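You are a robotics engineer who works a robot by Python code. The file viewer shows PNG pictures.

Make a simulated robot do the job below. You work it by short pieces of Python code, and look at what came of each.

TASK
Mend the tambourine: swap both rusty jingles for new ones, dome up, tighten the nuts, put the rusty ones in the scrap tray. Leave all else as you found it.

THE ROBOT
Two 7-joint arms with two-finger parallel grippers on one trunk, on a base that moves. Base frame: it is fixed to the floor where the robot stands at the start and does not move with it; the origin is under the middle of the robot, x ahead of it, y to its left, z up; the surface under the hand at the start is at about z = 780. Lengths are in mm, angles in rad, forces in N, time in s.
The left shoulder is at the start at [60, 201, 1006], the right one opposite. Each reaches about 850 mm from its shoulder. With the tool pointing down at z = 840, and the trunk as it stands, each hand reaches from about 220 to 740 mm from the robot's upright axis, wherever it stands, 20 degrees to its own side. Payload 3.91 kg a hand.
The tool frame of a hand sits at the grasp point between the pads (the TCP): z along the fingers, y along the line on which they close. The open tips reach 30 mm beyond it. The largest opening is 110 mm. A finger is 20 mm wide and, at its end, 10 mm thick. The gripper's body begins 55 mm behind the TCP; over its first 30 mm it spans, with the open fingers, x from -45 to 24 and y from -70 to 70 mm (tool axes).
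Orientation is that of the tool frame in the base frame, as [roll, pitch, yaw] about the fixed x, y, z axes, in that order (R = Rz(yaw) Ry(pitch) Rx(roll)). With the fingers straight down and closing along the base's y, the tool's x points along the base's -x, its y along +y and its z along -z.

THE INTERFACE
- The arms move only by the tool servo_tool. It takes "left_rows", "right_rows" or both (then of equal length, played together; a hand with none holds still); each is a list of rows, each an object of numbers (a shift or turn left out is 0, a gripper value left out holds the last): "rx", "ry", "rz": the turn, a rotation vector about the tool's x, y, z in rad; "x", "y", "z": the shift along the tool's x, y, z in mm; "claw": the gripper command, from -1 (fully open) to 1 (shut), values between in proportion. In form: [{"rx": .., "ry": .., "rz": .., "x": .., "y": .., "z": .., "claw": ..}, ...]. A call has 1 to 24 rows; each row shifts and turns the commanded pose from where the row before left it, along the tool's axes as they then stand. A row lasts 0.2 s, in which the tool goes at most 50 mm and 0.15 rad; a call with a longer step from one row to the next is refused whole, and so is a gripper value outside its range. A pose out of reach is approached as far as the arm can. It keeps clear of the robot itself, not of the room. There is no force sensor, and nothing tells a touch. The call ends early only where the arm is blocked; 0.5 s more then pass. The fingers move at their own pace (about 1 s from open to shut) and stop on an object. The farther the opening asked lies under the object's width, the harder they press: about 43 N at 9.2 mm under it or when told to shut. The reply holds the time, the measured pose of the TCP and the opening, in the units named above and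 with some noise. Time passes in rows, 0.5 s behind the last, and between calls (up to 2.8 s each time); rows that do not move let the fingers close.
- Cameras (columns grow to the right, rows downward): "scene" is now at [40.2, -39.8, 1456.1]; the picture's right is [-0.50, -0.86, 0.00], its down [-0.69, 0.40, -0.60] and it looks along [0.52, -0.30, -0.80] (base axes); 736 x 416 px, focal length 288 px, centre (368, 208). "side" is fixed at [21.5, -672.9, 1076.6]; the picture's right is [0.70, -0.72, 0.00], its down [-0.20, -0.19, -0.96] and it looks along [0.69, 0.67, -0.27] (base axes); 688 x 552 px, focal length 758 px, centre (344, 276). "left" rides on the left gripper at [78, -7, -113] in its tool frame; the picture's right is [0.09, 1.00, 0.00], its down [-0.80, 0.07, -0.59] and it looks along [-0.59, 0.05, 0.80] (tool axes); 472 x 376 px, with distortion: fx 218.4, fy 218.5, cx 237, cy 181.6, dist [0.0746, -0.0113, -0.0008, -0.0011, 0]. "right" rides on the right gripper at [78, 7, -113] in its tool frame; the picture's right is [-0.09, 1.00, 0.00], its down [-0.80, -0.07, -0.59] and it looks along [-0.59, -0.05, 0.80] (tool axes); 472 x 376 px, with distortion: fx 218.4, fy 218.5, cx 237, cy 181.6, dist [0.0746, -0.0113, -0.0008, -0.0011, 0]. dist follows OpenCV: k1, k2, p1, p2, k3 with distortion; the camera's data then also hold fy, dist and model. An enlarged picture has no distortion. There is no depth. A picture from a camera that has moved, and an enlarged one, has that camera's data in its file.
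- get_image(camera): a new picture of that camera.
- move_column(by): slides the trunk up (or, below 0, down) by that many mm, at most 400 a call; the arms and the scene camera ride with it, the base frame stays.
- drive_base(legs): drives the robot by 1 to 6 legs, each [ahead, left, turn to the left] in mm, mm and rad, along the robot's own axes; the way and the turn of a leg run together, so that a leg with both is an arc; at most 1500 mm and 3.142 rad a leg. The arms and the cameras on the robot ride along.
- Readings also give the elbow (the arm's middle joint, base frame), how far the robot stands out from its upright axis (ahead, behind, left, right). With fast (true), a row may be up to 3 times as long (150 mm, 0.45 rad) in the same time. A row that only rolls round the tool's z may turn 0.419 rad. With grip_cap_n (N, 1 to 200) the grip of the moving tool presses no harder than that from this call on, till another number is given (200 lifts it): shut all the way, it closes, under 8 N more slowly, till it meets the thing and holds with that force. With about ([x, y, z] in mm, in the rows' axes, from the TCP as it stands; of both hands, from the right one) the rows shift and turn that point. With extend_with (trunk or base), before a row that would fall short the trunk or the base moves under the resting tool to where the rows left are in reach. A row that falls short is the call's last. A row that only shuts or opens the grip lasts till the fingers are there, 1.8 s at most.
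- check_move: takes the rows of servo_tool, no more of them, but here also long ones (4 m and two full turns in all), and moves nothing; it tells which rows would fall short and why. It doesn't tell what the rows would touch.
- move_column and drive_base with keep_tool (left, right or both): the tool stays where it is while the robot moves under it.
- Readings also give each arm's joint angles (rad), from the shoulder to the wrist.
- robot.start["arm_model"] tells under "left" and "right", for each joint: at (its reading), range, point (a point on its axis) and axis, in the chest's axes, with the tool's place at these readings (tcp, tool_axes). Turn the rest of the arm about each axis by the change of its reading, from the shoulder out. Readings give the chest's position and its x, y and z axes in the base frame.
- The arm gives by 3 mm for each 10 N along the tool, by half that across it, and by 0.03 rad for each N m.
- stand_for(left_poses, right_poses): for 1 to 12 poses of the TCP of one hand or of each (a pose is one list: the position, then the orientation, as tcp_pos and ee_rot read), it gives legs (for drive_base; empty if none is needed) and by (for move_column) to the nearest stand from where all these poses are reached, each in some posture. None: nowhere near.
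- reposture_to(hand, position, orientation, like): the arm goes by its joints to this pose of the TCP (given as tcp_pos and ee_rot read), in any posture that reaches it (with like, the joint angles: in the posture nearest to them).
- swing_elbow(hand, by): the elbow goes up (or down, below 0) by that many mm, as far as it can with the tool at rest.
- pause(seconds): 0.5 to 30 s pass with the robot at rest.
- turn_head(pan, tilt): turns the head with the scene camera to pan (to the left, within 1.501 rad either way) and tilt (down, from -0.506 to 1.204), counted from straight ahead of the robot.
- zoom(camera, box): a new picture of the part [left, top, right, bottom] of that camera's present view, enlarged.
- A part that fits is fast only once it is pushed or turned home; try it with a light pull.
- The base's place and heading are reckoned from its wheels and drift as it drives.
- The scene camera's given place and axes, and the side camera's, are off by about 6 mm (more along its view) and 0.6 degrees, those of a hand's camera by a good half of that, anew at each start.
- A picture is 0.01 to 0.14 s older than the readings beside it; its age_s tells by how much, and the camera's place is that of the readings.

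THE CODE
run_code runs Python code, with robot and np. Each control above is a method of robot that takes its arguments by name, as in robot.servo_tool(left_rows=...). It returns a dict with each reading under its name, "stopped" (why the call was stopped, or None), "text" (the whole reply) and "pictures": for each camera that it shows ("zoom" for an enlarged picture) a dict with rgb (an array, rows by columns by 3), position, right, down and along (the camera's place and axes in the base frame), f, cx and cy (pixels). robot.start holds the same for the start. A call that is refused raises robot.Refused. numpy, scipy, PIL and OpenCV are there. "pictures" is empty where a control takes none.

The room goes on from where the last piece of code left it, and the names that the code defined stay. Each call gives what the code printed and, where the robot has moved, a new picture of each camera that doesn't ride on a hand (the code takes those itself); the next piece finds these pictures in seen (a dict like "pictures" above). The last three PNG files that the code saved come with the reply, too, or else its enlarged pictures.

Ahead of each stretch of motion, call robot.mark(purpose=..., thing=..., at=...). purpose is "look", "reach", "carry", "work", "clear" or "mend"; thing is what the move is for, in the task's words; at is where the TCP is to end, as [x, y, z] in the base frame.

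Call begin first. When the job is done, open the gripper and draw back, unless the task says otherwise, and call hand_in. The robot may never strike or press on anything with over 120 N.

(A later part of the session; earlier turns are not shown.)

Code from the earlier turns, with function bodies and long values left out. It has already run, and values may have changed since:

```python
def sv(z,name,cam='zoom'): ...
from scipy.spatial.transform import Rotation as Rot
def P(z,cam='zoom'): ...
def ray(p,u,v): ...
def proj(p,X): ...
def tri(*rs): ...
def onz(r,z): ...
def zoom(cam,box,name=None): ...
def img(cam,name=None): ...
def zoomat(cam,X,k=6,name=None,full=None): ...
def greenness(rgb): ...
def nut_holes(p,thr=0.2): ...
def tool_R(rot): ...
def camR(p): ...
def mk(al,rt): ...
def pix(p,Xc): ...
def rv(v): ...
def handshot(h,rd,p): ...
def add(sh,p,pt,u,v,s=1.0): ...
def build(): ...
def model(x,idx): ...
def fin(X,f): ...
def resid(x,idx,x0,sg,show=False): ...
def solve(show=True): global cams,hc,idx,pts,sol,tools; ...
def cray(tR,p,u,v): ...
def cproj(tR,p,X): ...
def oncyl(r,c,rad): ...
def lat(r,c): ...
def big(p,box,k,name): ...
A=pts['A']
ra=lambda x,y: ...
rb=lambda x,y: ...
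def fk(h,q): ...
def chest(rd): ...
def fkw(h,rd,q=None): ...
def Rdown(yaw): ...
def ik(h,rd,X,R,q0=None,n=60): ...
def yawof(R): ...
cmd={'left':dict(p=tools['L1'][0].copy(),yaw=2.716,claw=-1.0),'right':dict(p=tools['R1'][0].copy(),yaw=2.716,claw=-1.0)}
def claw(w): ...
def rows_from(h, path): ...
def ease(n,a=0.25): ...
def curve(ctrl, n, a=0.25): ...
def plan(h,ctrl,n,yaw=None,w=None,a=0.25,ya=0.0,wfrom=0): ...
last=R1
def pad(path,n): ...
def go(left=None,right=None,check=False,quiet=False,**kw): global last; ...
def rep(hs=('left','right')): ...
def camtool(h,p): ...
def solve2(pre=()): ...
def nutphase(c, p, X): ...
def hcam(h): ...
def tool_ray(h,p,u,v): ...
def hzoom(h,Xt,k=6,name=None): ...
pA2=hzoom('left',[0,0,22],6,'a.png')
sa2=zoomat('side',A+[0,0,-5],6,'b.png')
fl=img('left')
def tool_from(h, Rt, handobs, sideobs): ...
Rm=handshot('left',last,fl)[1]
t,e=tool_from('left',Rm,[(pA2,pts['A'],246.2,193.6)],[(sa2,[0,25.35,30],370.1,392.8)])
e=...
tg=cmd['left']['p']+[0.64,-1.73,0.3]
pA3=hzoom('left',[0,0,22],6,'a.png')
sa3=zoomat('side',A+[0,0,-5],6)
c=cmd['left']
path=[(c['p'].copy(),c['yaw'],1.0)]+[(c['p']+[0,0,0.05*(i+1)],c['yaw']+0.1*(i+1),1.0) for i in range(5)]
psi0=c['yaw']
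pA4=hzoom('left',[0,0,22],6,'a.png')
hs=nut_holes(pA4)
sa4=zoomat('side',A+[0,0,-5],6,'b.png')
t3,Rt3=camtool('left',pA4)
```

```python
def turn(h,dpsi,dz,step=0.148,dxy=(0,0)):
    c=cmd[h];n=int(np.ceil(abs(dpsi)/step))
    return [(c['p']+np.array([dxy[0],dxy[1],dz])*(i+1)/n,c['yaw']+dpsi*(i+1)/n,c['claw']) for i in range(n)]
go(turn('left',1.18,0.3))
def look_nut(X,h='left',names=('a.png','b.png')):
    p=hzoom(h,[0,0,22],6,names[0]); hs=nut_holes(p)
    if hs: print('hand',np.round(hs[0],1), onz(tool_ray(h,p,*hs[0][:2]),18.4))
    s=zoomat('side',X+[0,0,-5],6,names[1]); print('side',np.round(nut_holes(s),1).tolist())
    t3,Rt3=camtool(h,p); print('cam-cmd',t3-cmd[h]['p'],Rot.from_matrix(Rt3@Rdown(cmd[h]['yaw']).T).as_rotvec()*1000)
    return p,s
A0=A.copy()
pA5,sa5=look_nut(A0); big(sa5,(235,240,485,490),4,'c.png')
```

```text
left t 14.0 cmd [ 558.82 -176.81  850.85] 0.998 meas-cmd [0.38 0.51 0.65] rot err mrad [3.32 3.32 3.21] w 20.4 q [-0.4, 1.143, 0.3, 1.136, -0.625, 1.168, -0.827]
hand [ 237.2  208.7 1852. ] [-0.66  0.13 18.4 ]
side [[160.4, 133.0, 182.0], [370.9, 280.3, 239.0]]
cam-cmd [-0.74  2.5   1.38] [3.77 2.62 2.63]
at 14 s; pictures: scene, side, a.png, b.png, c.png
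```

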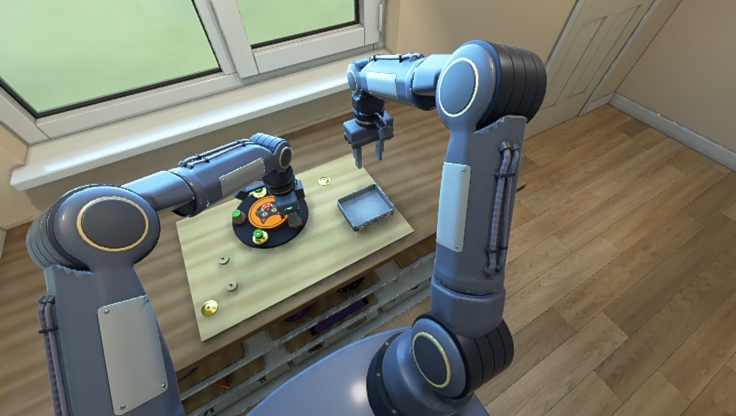

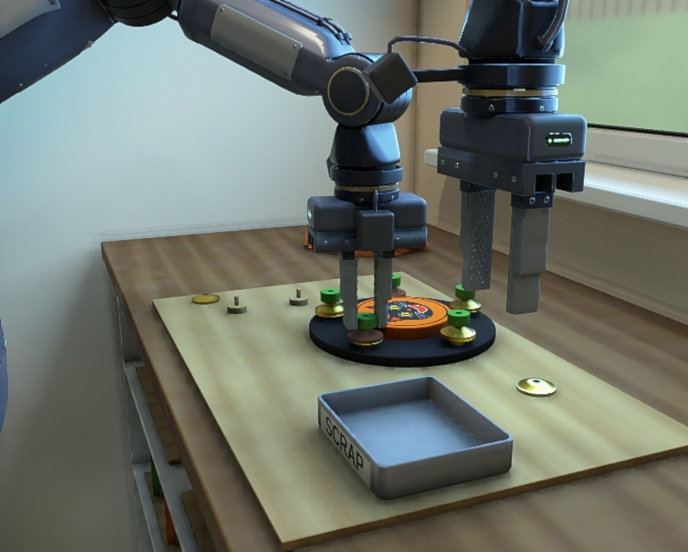

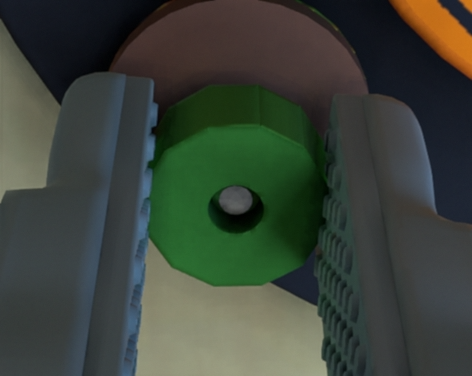

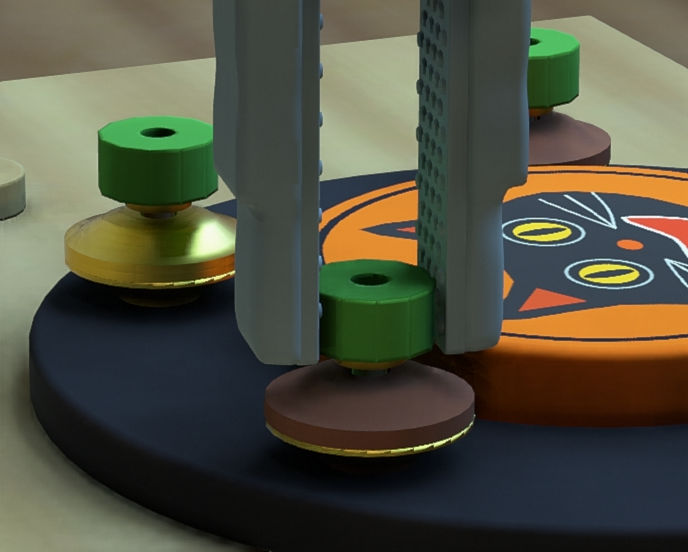

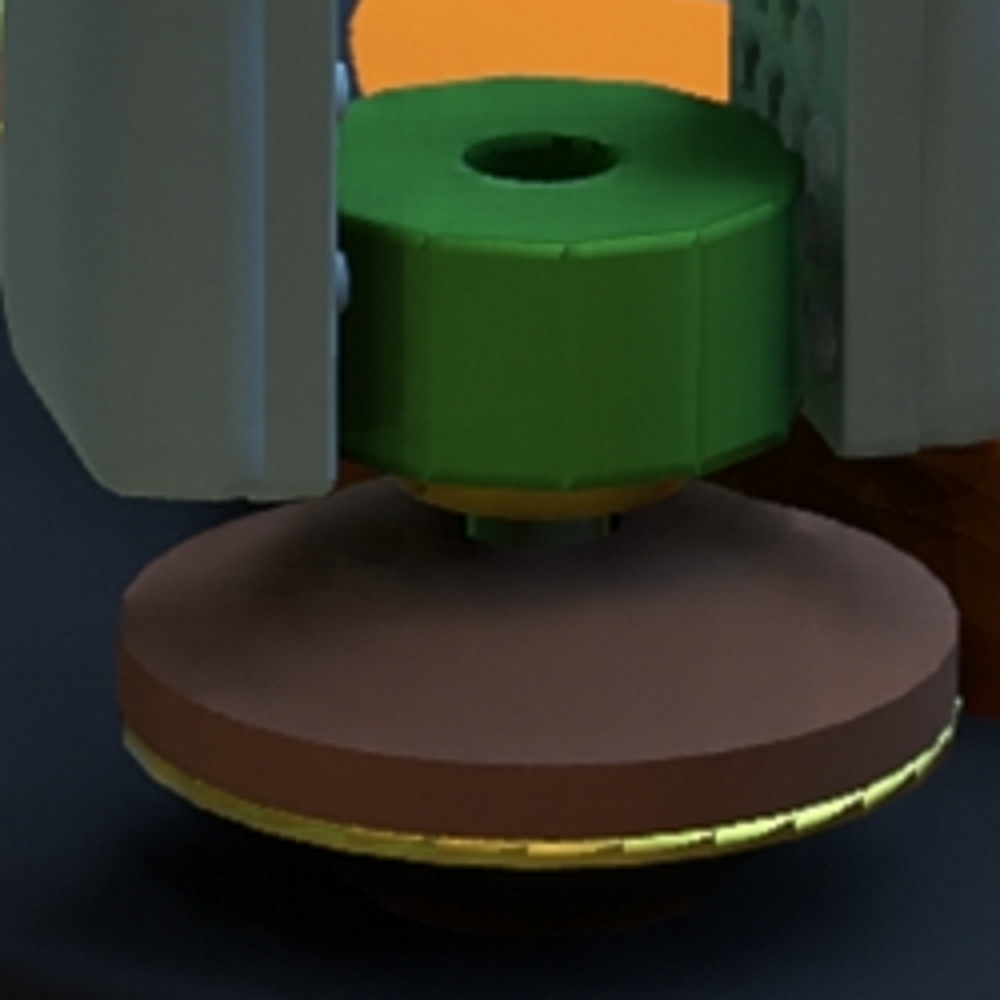

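```python
for tot in (5.76,6.28):
    print(tot,robot.check_move(left_rows=[{'rz':-(psi0+tot-cmd['left']['yaw'])/20}]*20)['text'])
go(turn('left',psi0+5.236-cmd['left']['yaw'],0.55))
pA6,sa6=look_nut(A0); big(sa6,(235,240,485,490),4,'c.png')
```

```text
5.76 every row is in reach
6.28 every row is in reach
left t 19.7 cmd [ 558.82 -176.81  851.4 ] 4.554 meas-cmd [ 1.48  1.21 -0.9 ] rot err mrad [-1.55 -3.39  1.39] w 20.4 q [-0.787, 1.168, -0.461, 1.14, 0.141, 1.068, 2.313]
hand [ 235.   207.9 1860. ] [-0.58 -0.15 18.4 ]
side [[164.4, 129.0, 176.0], [392.5, 211.5, 3.0]]
cam-cmd [0.27 1.3  0.28] [-0.39 -2.23  2.13]
at 20 s; pictures: scene, side, a.png, b.png, c.png
```

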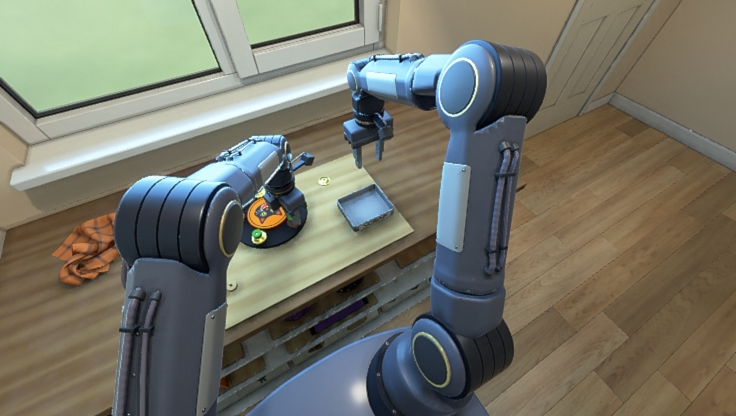

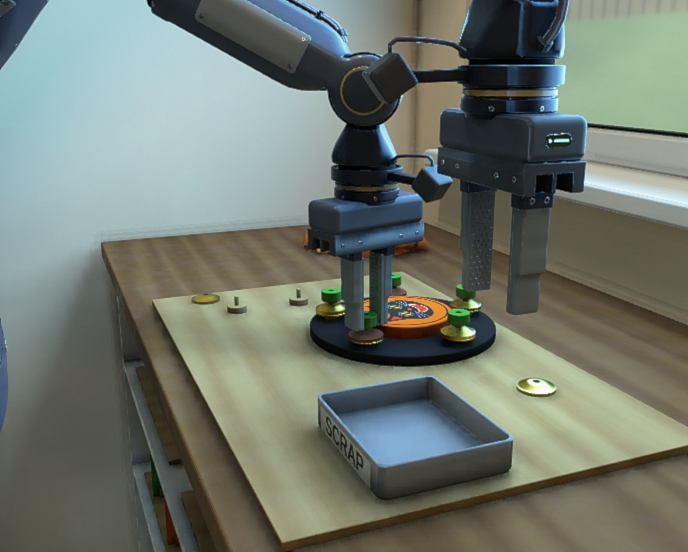

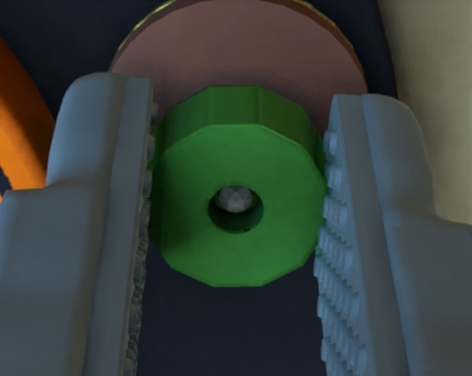

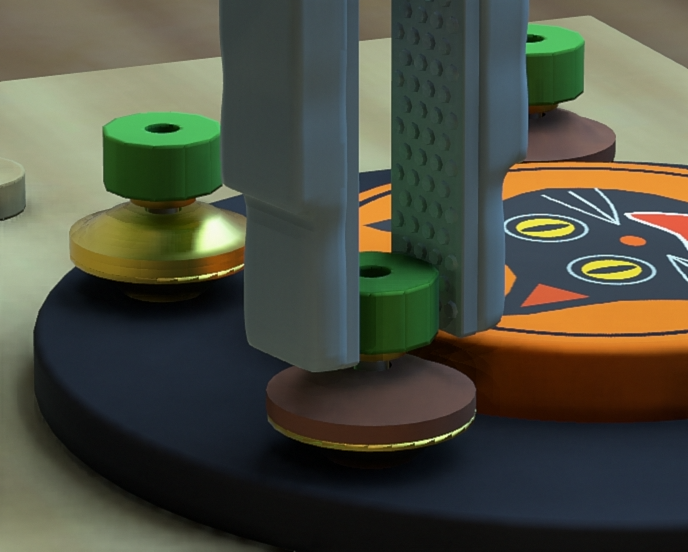

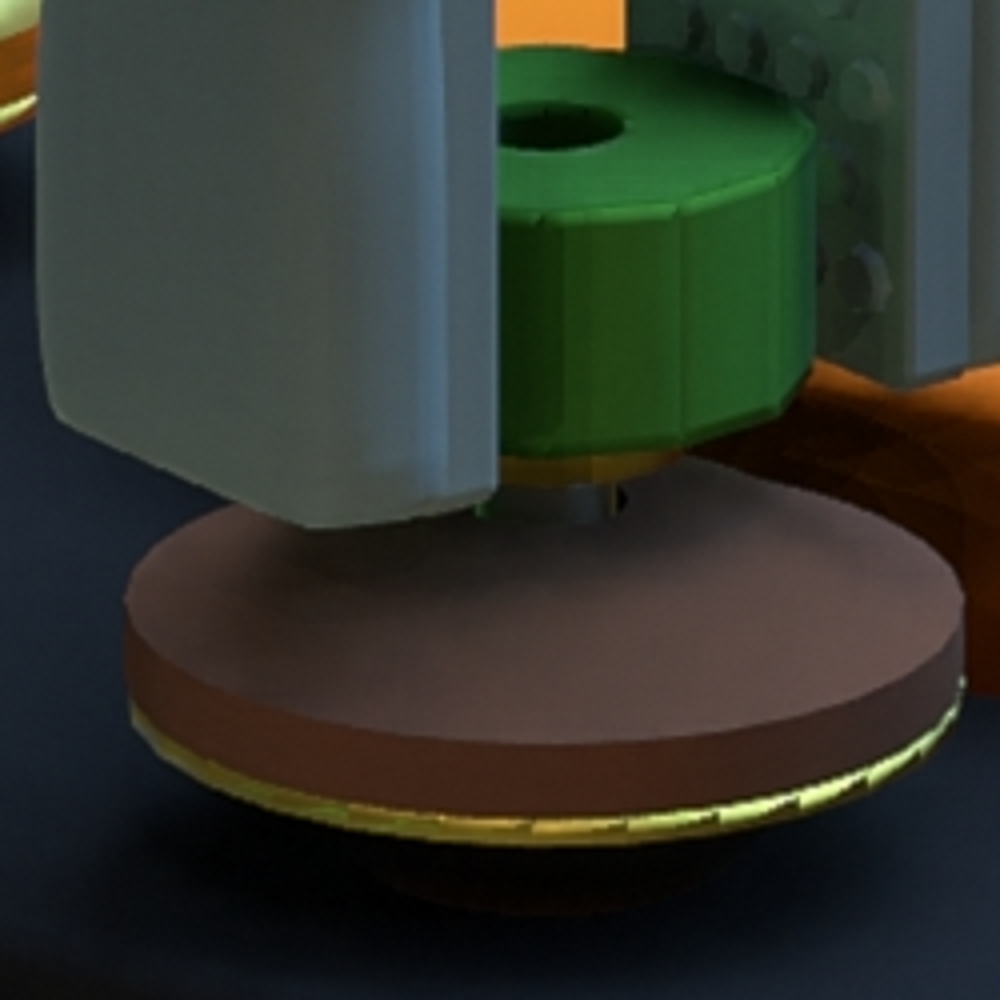

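```python
for tot in (6.5,6.8,7.3):
    print(tot,robot.check_move(left_rows=[{'rz':-(psi0+tot-cmd['left']['yaw'])/20}]*20)['text'])
path=turn('left',psi0+2*np.pi-cmd['left']['yaw'],0.17)
q,y,c=path[-1]; path+=[(q+[0,0,1.25],y,c),(q+[0,0,2.5],y,c)]
go(path)
pA7,sa7=look_nut(A0); big(sa7,(235,240,485,490),4,'c.png')
```

```text
6.5 left hand would fall short: row 20 (row 20: joint 7 at its end (1 is at the shoulder); short by 1.0 mm and 0.052 rad; another posture of the arm reaches the last pose; with extend_with the robot looks for a place from which the rows are in reach)
6.8 left hand would fall short: row 17, 18, 19, 20 (row 17: joint 7 at its end (1 is at the shoulder); short by 2.0 mm and 0.087 rad; another posture of the arm reaches the last pose; with extend_with the robot looks for a place from which the rows are in reach)
7.3 left hand would fall short: row 13, 14, 15, 16, 17, 18, 19, 20 (row 13: joint 7 at its end (1 is at the shoulder); short by 0.0 mm and 0.105 rad; another posture of the arm reaches the last pose; with extend_with the robot looks for a place from which the rows are in reach)
left t 21.8 cmd [ 558.82 -176.81  854.07] 5.601 meas-cmd [ 0.08  0.51 -3.27] rot err mrad [ 0.37  6.15 -0.78] w 20.4 q [-1.035, 1.403, -1.098, 1.138, 0.834, 1.251, 3.007]
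hand [ 235.9  205.2 1478. ] [-0.2  -0.07 18.4 ]
side [[523.4, 41.1, 124.0], [155.0, 130.2, 174.0]]
cam-cmd [-0.8   2.28 -2.83] [ 2.45  6.68 -0.74]
at 22 s; pictures: scene, side, a.png, b.png, c.png
```

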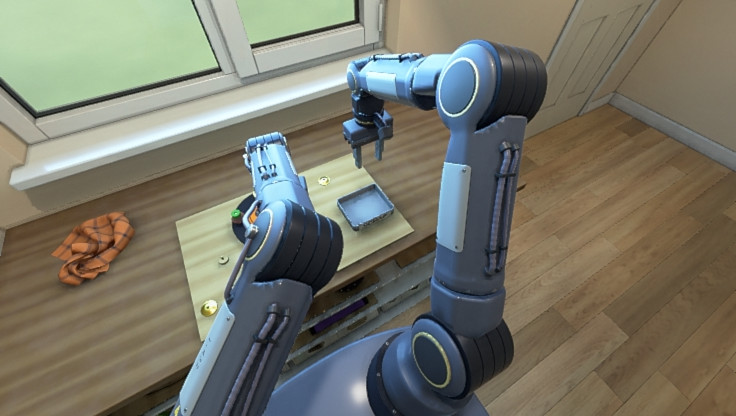

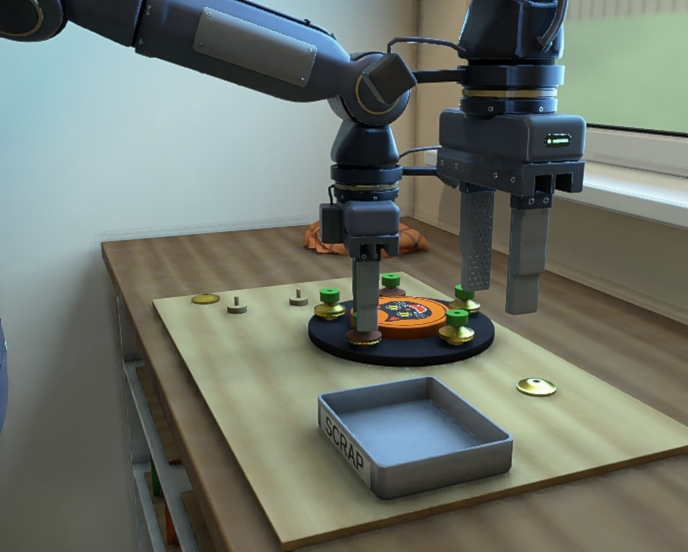

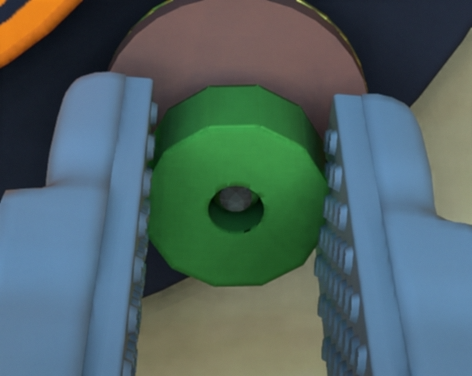

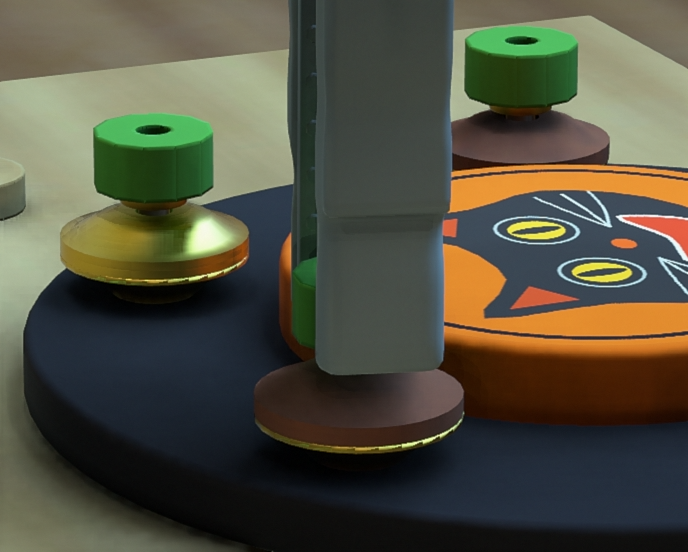

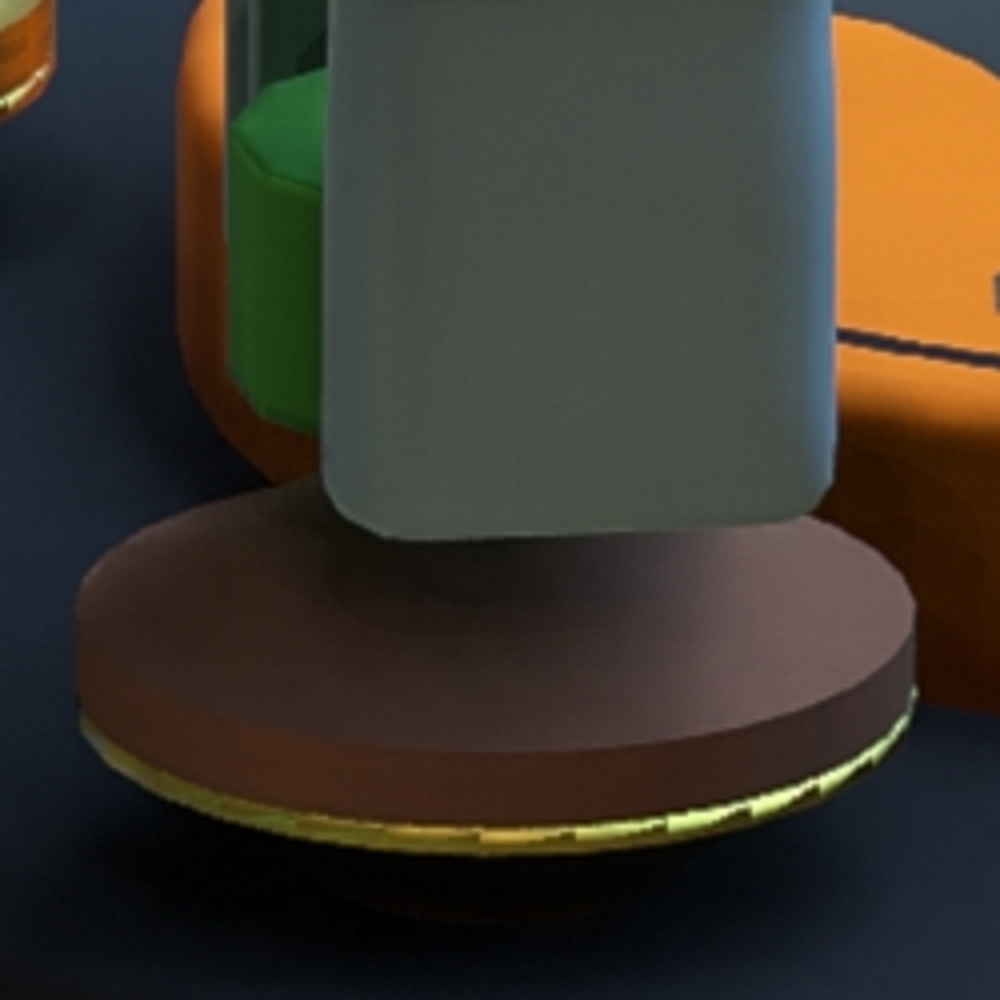

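```python
def roll(h,psi,p=None,c=None):
    cc=cmd[h];p=cc['p'] if p is None else p;c=cc['claw'] if c is None else c
    n=int(np.ceil(abs(psi-cc['yaw'])/0.415));return [(p.copy(),cc['yaw']+(psi-cc['yaw'])*(i+1)/n,c) for i in range(n)]
c=cmd['left'];q=c['p']+[0,0,-2.6]
path=[(q,c['yaw'],1.0),(q,c['yaw'],claw(32))]+roll('left',psi0-np.pi/6,q,claw(32))
go(path,check=True)
go(path)
pA8,sa8=look_nut(A0); big(sa8,(235,240,485,490),4,'c.png')
print(last['left_elbow'])
```

```text
check: every row is in reach
left t 26.7 cmd [ 558.82 -176.81  851.47] -1.206 meas-cmd [ 0.68  1.81 -0.97] rot err mrad [ 5.02 -1.93 -0.2 ] w 32.4 q [-0.377, 1.15, 0.354, 1.134, -0.677, 1.189, -3.009]
hand [ 238.5  213.8 1684. ] [-1.42  0.35 18.4 ]
side [[523.1, 41.0, 130.0], [156.2, 131.0, 184.0], [431.2, 285.5, 23.0]]
cam-cmd [-1.02  1.05 -0.18] [ 3.77 -2.34 -1.62]
[488.3, 103.9, 1173.6]
at 27 s; pictures: scene, side, a.png, b.png, c.png
```

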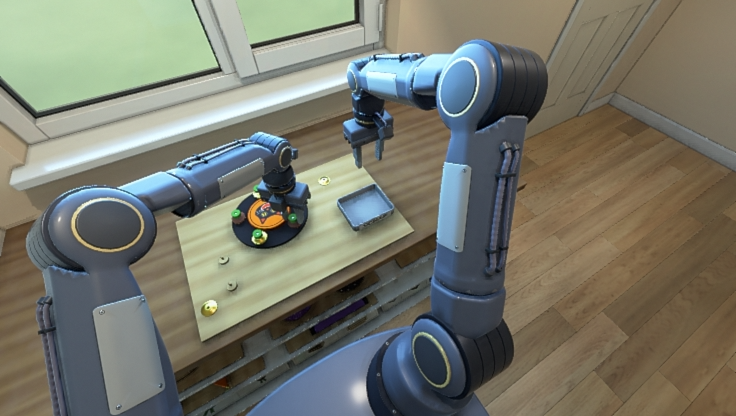

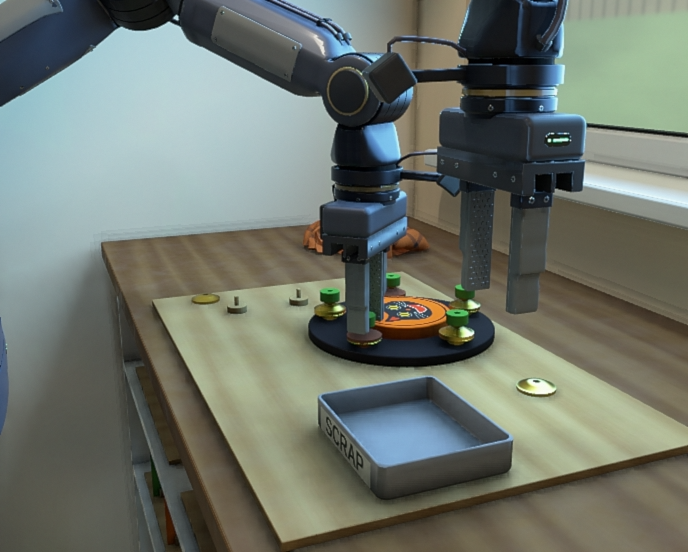

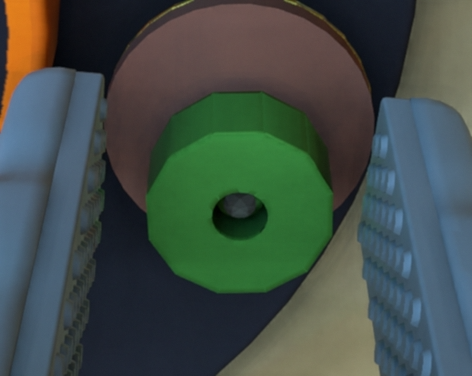

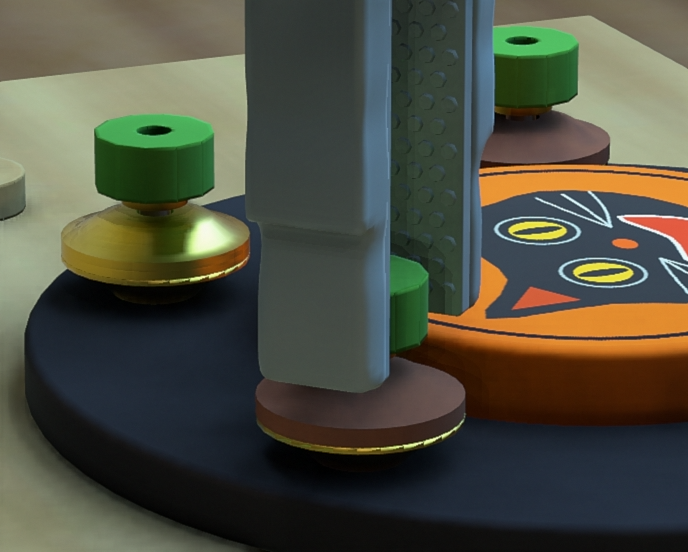

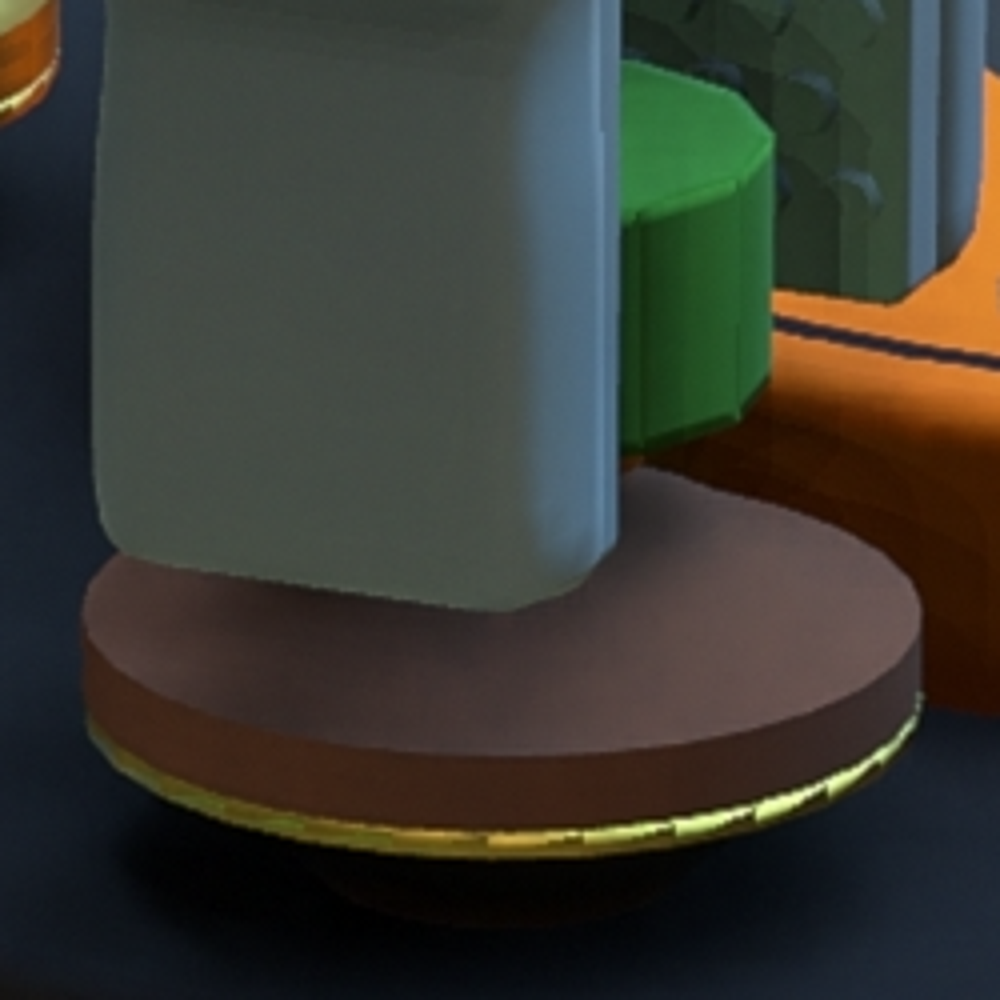

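```python
def roll(h,psi,p=None,c=None,step=0.415):
    cc=cmd[h];p=cc['p'] if p is None else p;c=cc['claw'] if c is None else c
    n=int(np.ceil(abs(psi-cc['yaw'])/step));return [(p.copy(),cc['yaw']+(psi-cc['yaw'])*(i+1)/n,c) for i in range(n)]
c=cmd['left'];q=c['p']+Rdown(c['yaw'])@[-0.8,0.2,-0.5]
path=[(q,c['yaw'],c['claw']),(q,c['yaw'],1.0),(q+[0,0,0.8],c['yaw'],1.0)]+roll('left',c['yaw']+2*np.pi,q+[0,0,0.8],1.0,0.3)
print(len(path))
go(path)
pA9,sa9=look_nut(A0); big(sa9,(235,240,485,490),4,'c.png')
```

```text
24
left t 32.6 cmd [ 558.35 -176.13  852.77] 5.077 meas-cmd [-0.25  1.13 -0.87] rot err mrad [3.17 2.92 0.81] w 21.6 q [-0.976, 1.312, -0.906, 1.136, 0.627, 1.175, 2.58]
hand [ 234.9  204.5 1551. ] [-0.18 -0.2  18.4 ]
side [[518.9, 40.6, 126.0], [152.8, 130.9, 182.0], [434.2, 150.2, 52.0]]
cam-cmd [ 0.08  0.55 -0.1 ] [ 2.19  6.29 -0.29]
at 33 s; pictures: scene, side, a.png, b.png, c.png
```

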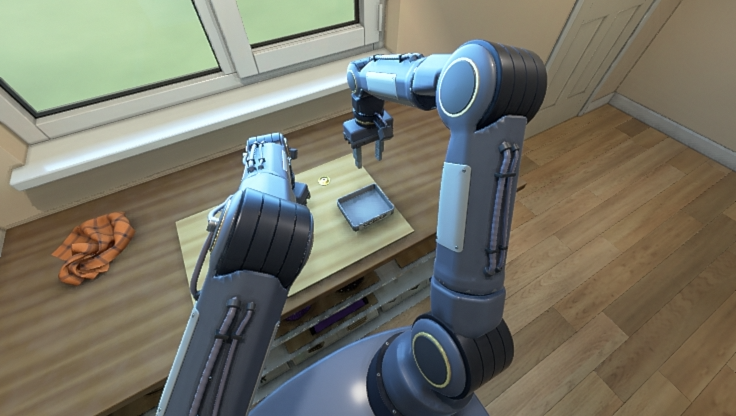

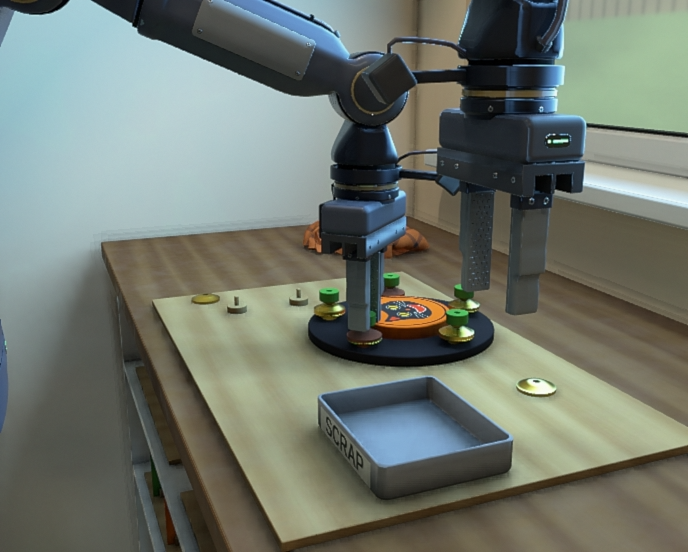

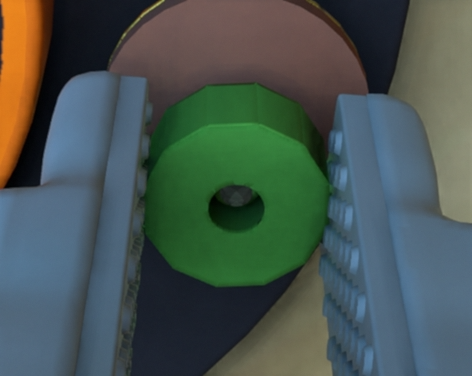

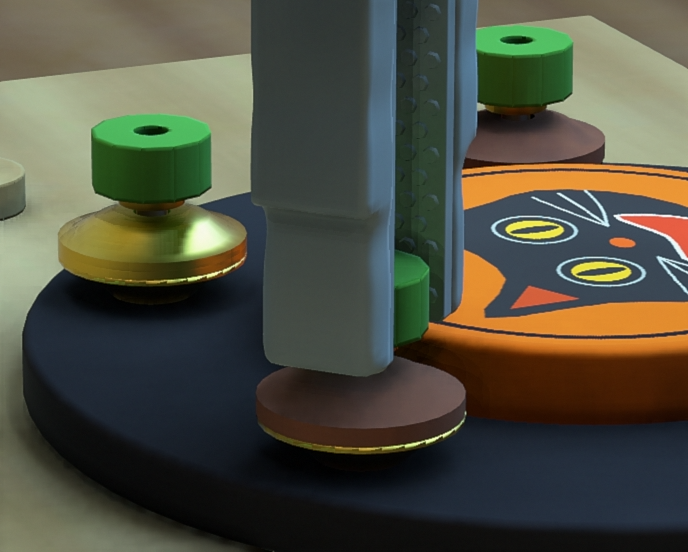

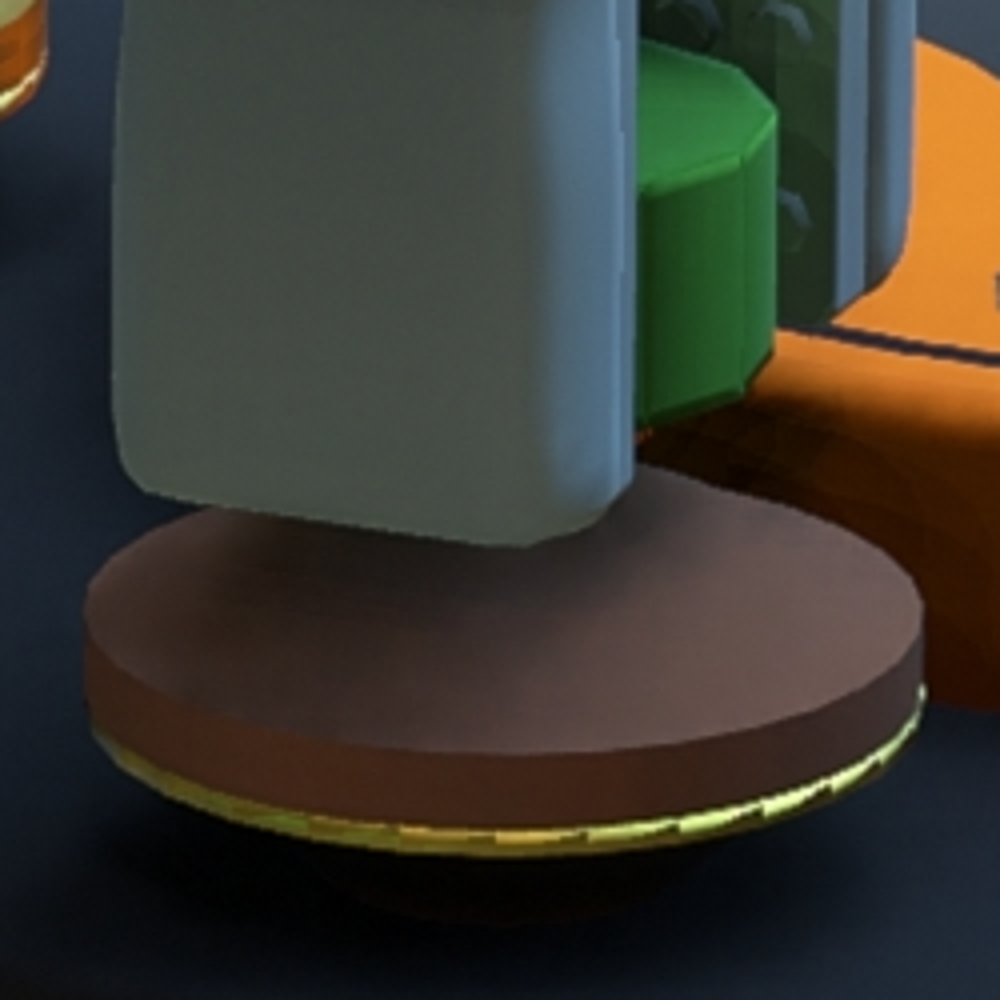

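```python
c=cmd['left']
go([(c['p']+[0,0,1.25],c['yaw'],1.0),(c['p']+[0,0,2.5],c['yaw'],1.0)])
pA10,sa10=look_nut(A0); big(sa10,(235,240,485,490),4,'c.png')
```

```text
left t 33.2 cmd [ 558.35 -176.13  855.27] 5.077 meas-cmd [ 0.65  1.03 -2.37] rot err mrad [ 2.46  4.78 -1.19] w 21.6 q [-0.974, 1.309, -0.906, 1.136, 0.627, 1.176, 2.576]
hand [ 235.   204.6 1497. ] [-0.12 -0.18 18.4 ]
side [[519.1, 39.5, 130.0], [434.5, 145.9, 58.0], [153.4, 128.0, 177.0]]
cam-cmd [ 0.1   0.93 -2.32] [2.53 7.81 1.33]
at 33 s; pictures: scene, side, a.png, b.png, c.png
```

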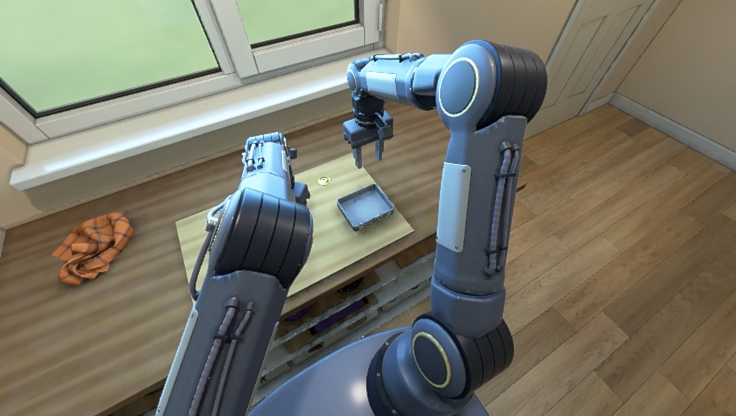

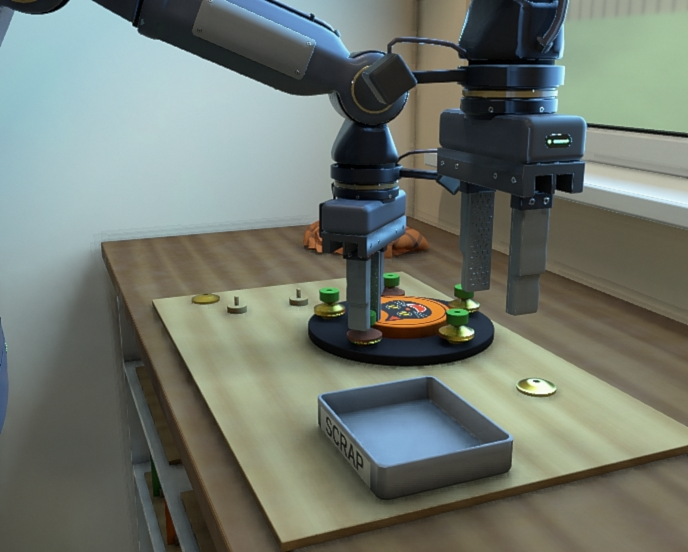

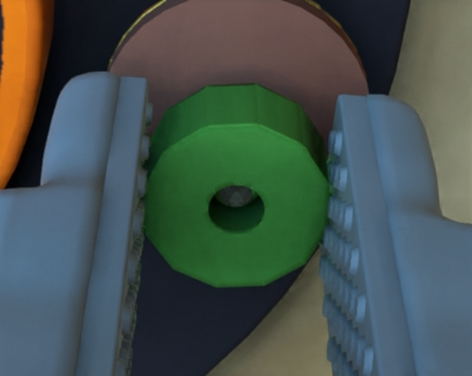

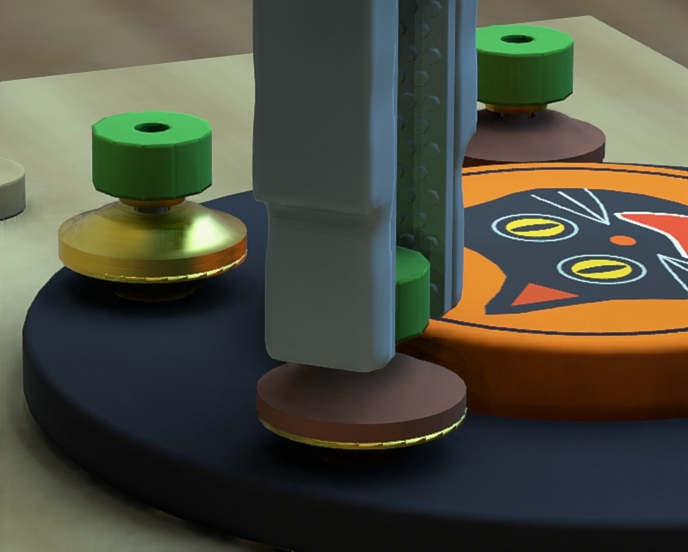

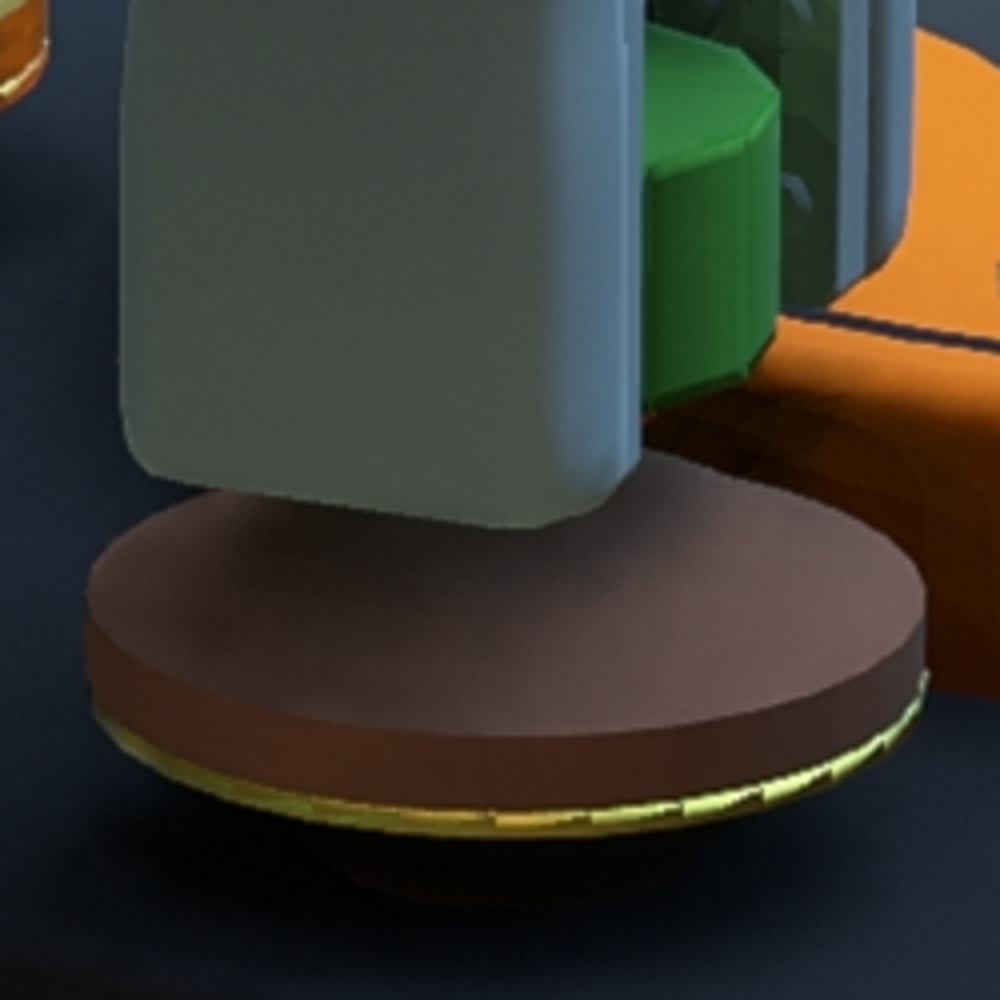

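```python
c=cmd['left'];q=c['p']+[0,0,-2.3]
path=[(q,c['yaw'],1.0),(q,c['yaw'],claw(32))]+roll('left',c['yaw']-2*np.pi,q,claw(32))
go(path)
pA11,sa11=look_nut(A0); big(sa11,(235,240,485,490),4,'c.png')
```

```text
left t 37.6 cmd [ 558.35 -176.13  852.97] -1.206 meas-cmd [ 0.85  2.23 -2.47] rot err mrad [ 2.92 -4.87 -3.2 ] w 31.9 q [-0.374, 1.143, 0.356, 1.148, -0.682, 1.18, -3.004]
hand [ 243.5  201.3 1646. ] [ 0.42  0.78 18.4 ]
side [[519.0, 40.6, 121.0], [154.1, 131.1, 185.0], [407.6, 162.4, 37.0]]
cam-cmd [ 1.11  2.1  -1.53] [ 2.21 -6.31 -1.77]
at 38 s; pictures: scene, side, a.png, b.png, c.png
```

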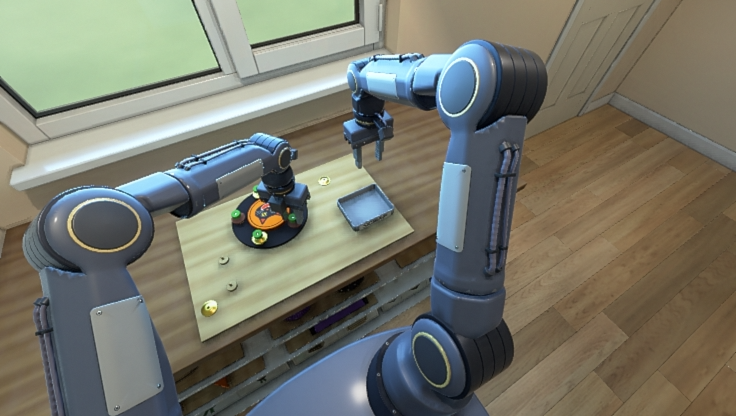

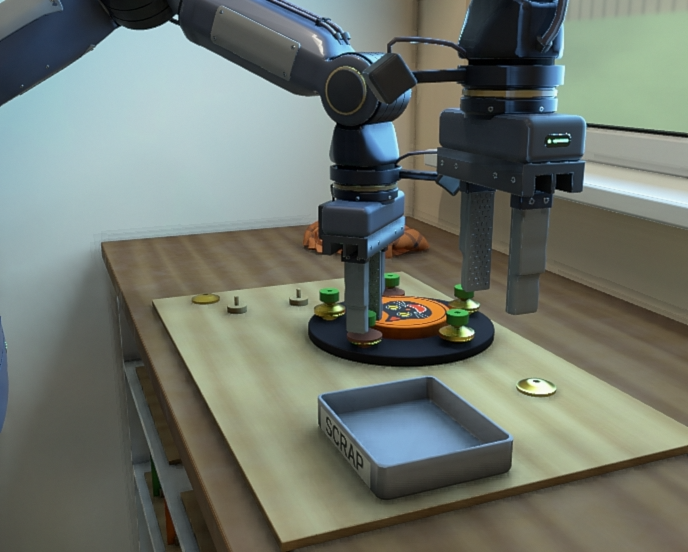

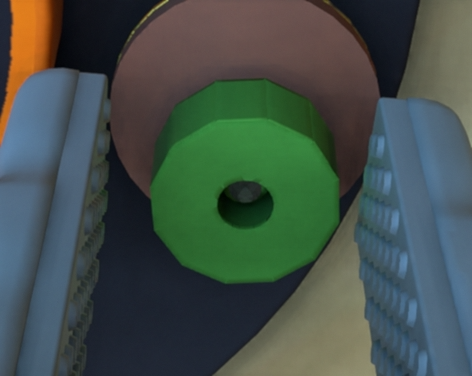

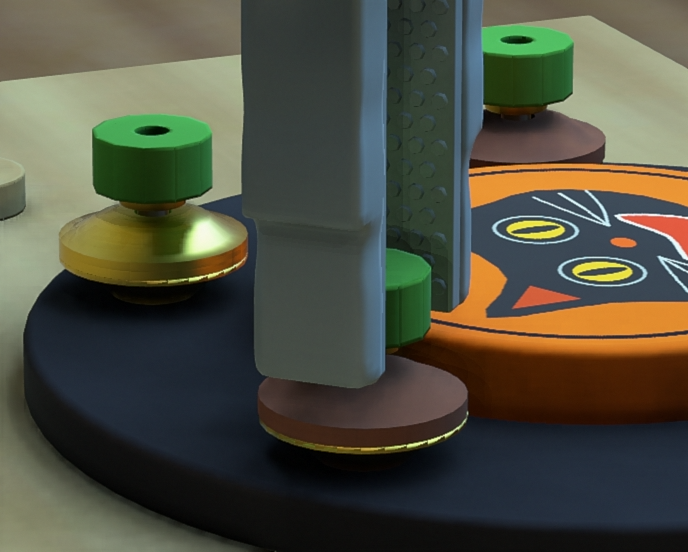

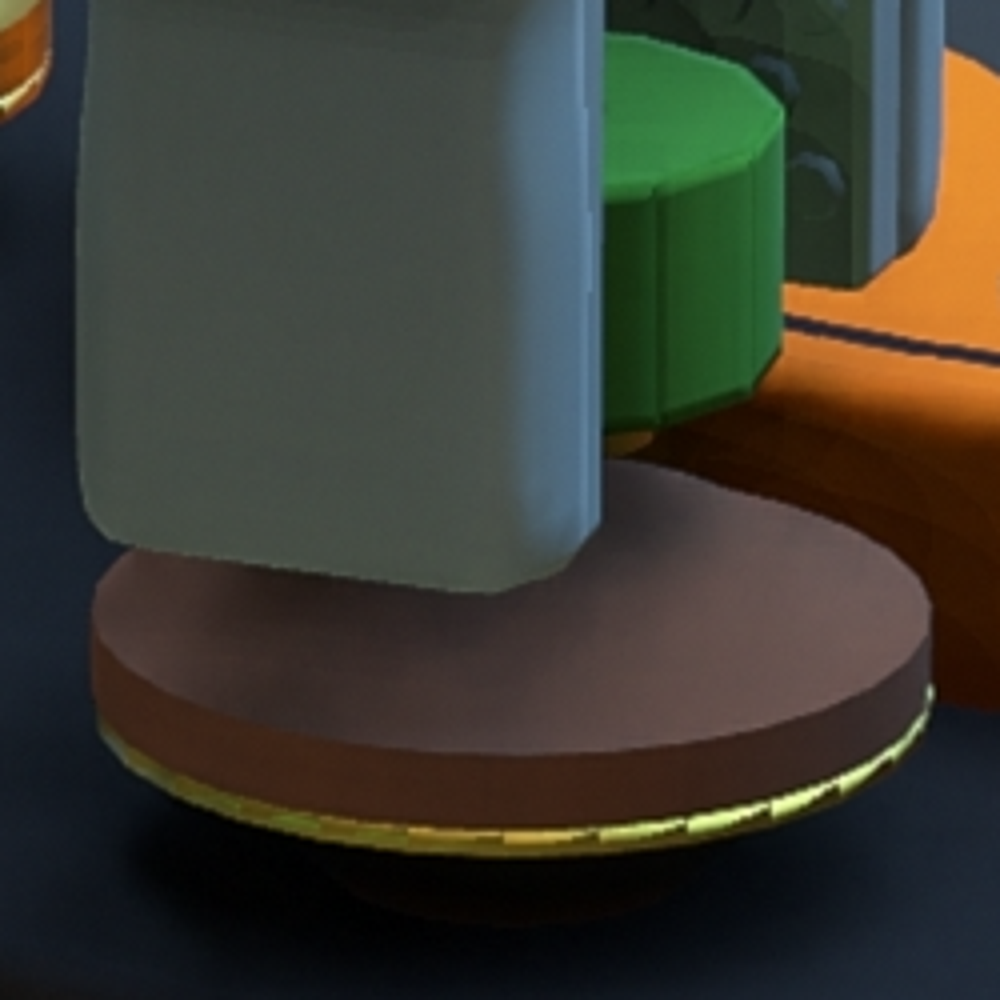

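```python
def stroke(h,off,dpsi,lift,step=0.3):
    c=cmd[h];q=c['p']+Rdown(c['yaw'])@np.array(off,float)
    return [(q,c['yaw'],c['claw']),(q,c['yaw'],1.0),(q+[0,0,lift],c['yaw'],1.0)]+roll(h,c['yaw']+dpsi,q+[0,0,lift],1.0,step)
go(stroke('left',[1.0,0.7,-0.8],2*np.pi,1.8))
pA12,sa12=look_nut(A0); big(sa12,(235,240,485,490),4,'c.png')
```

```text
left t 43.4 cmd [ 558.05 -177.31  855.57] 5.077 meas-cmd [-0.65  0.01 -0.77] rot err mrad [4.46 2.34 0.81] w 21.6 q [-0.981, 1.316, -0.918, 1.133, 0.635, 1.183, 2.576]
hand [ 234.4  202.2 1221. ] [ 0.19 -0.28 18.4 ]
side [[512.7, 40.5, 126.0], [436.0, 138.3, 56.0], [149.7, 132.0, 186.0]]
cam-cmd [0.98 0.54 0.41] [ 4.81  1.13 -0.6 ]
at 43 s; pictures: scene, side, a.png, b.png, c.png
```

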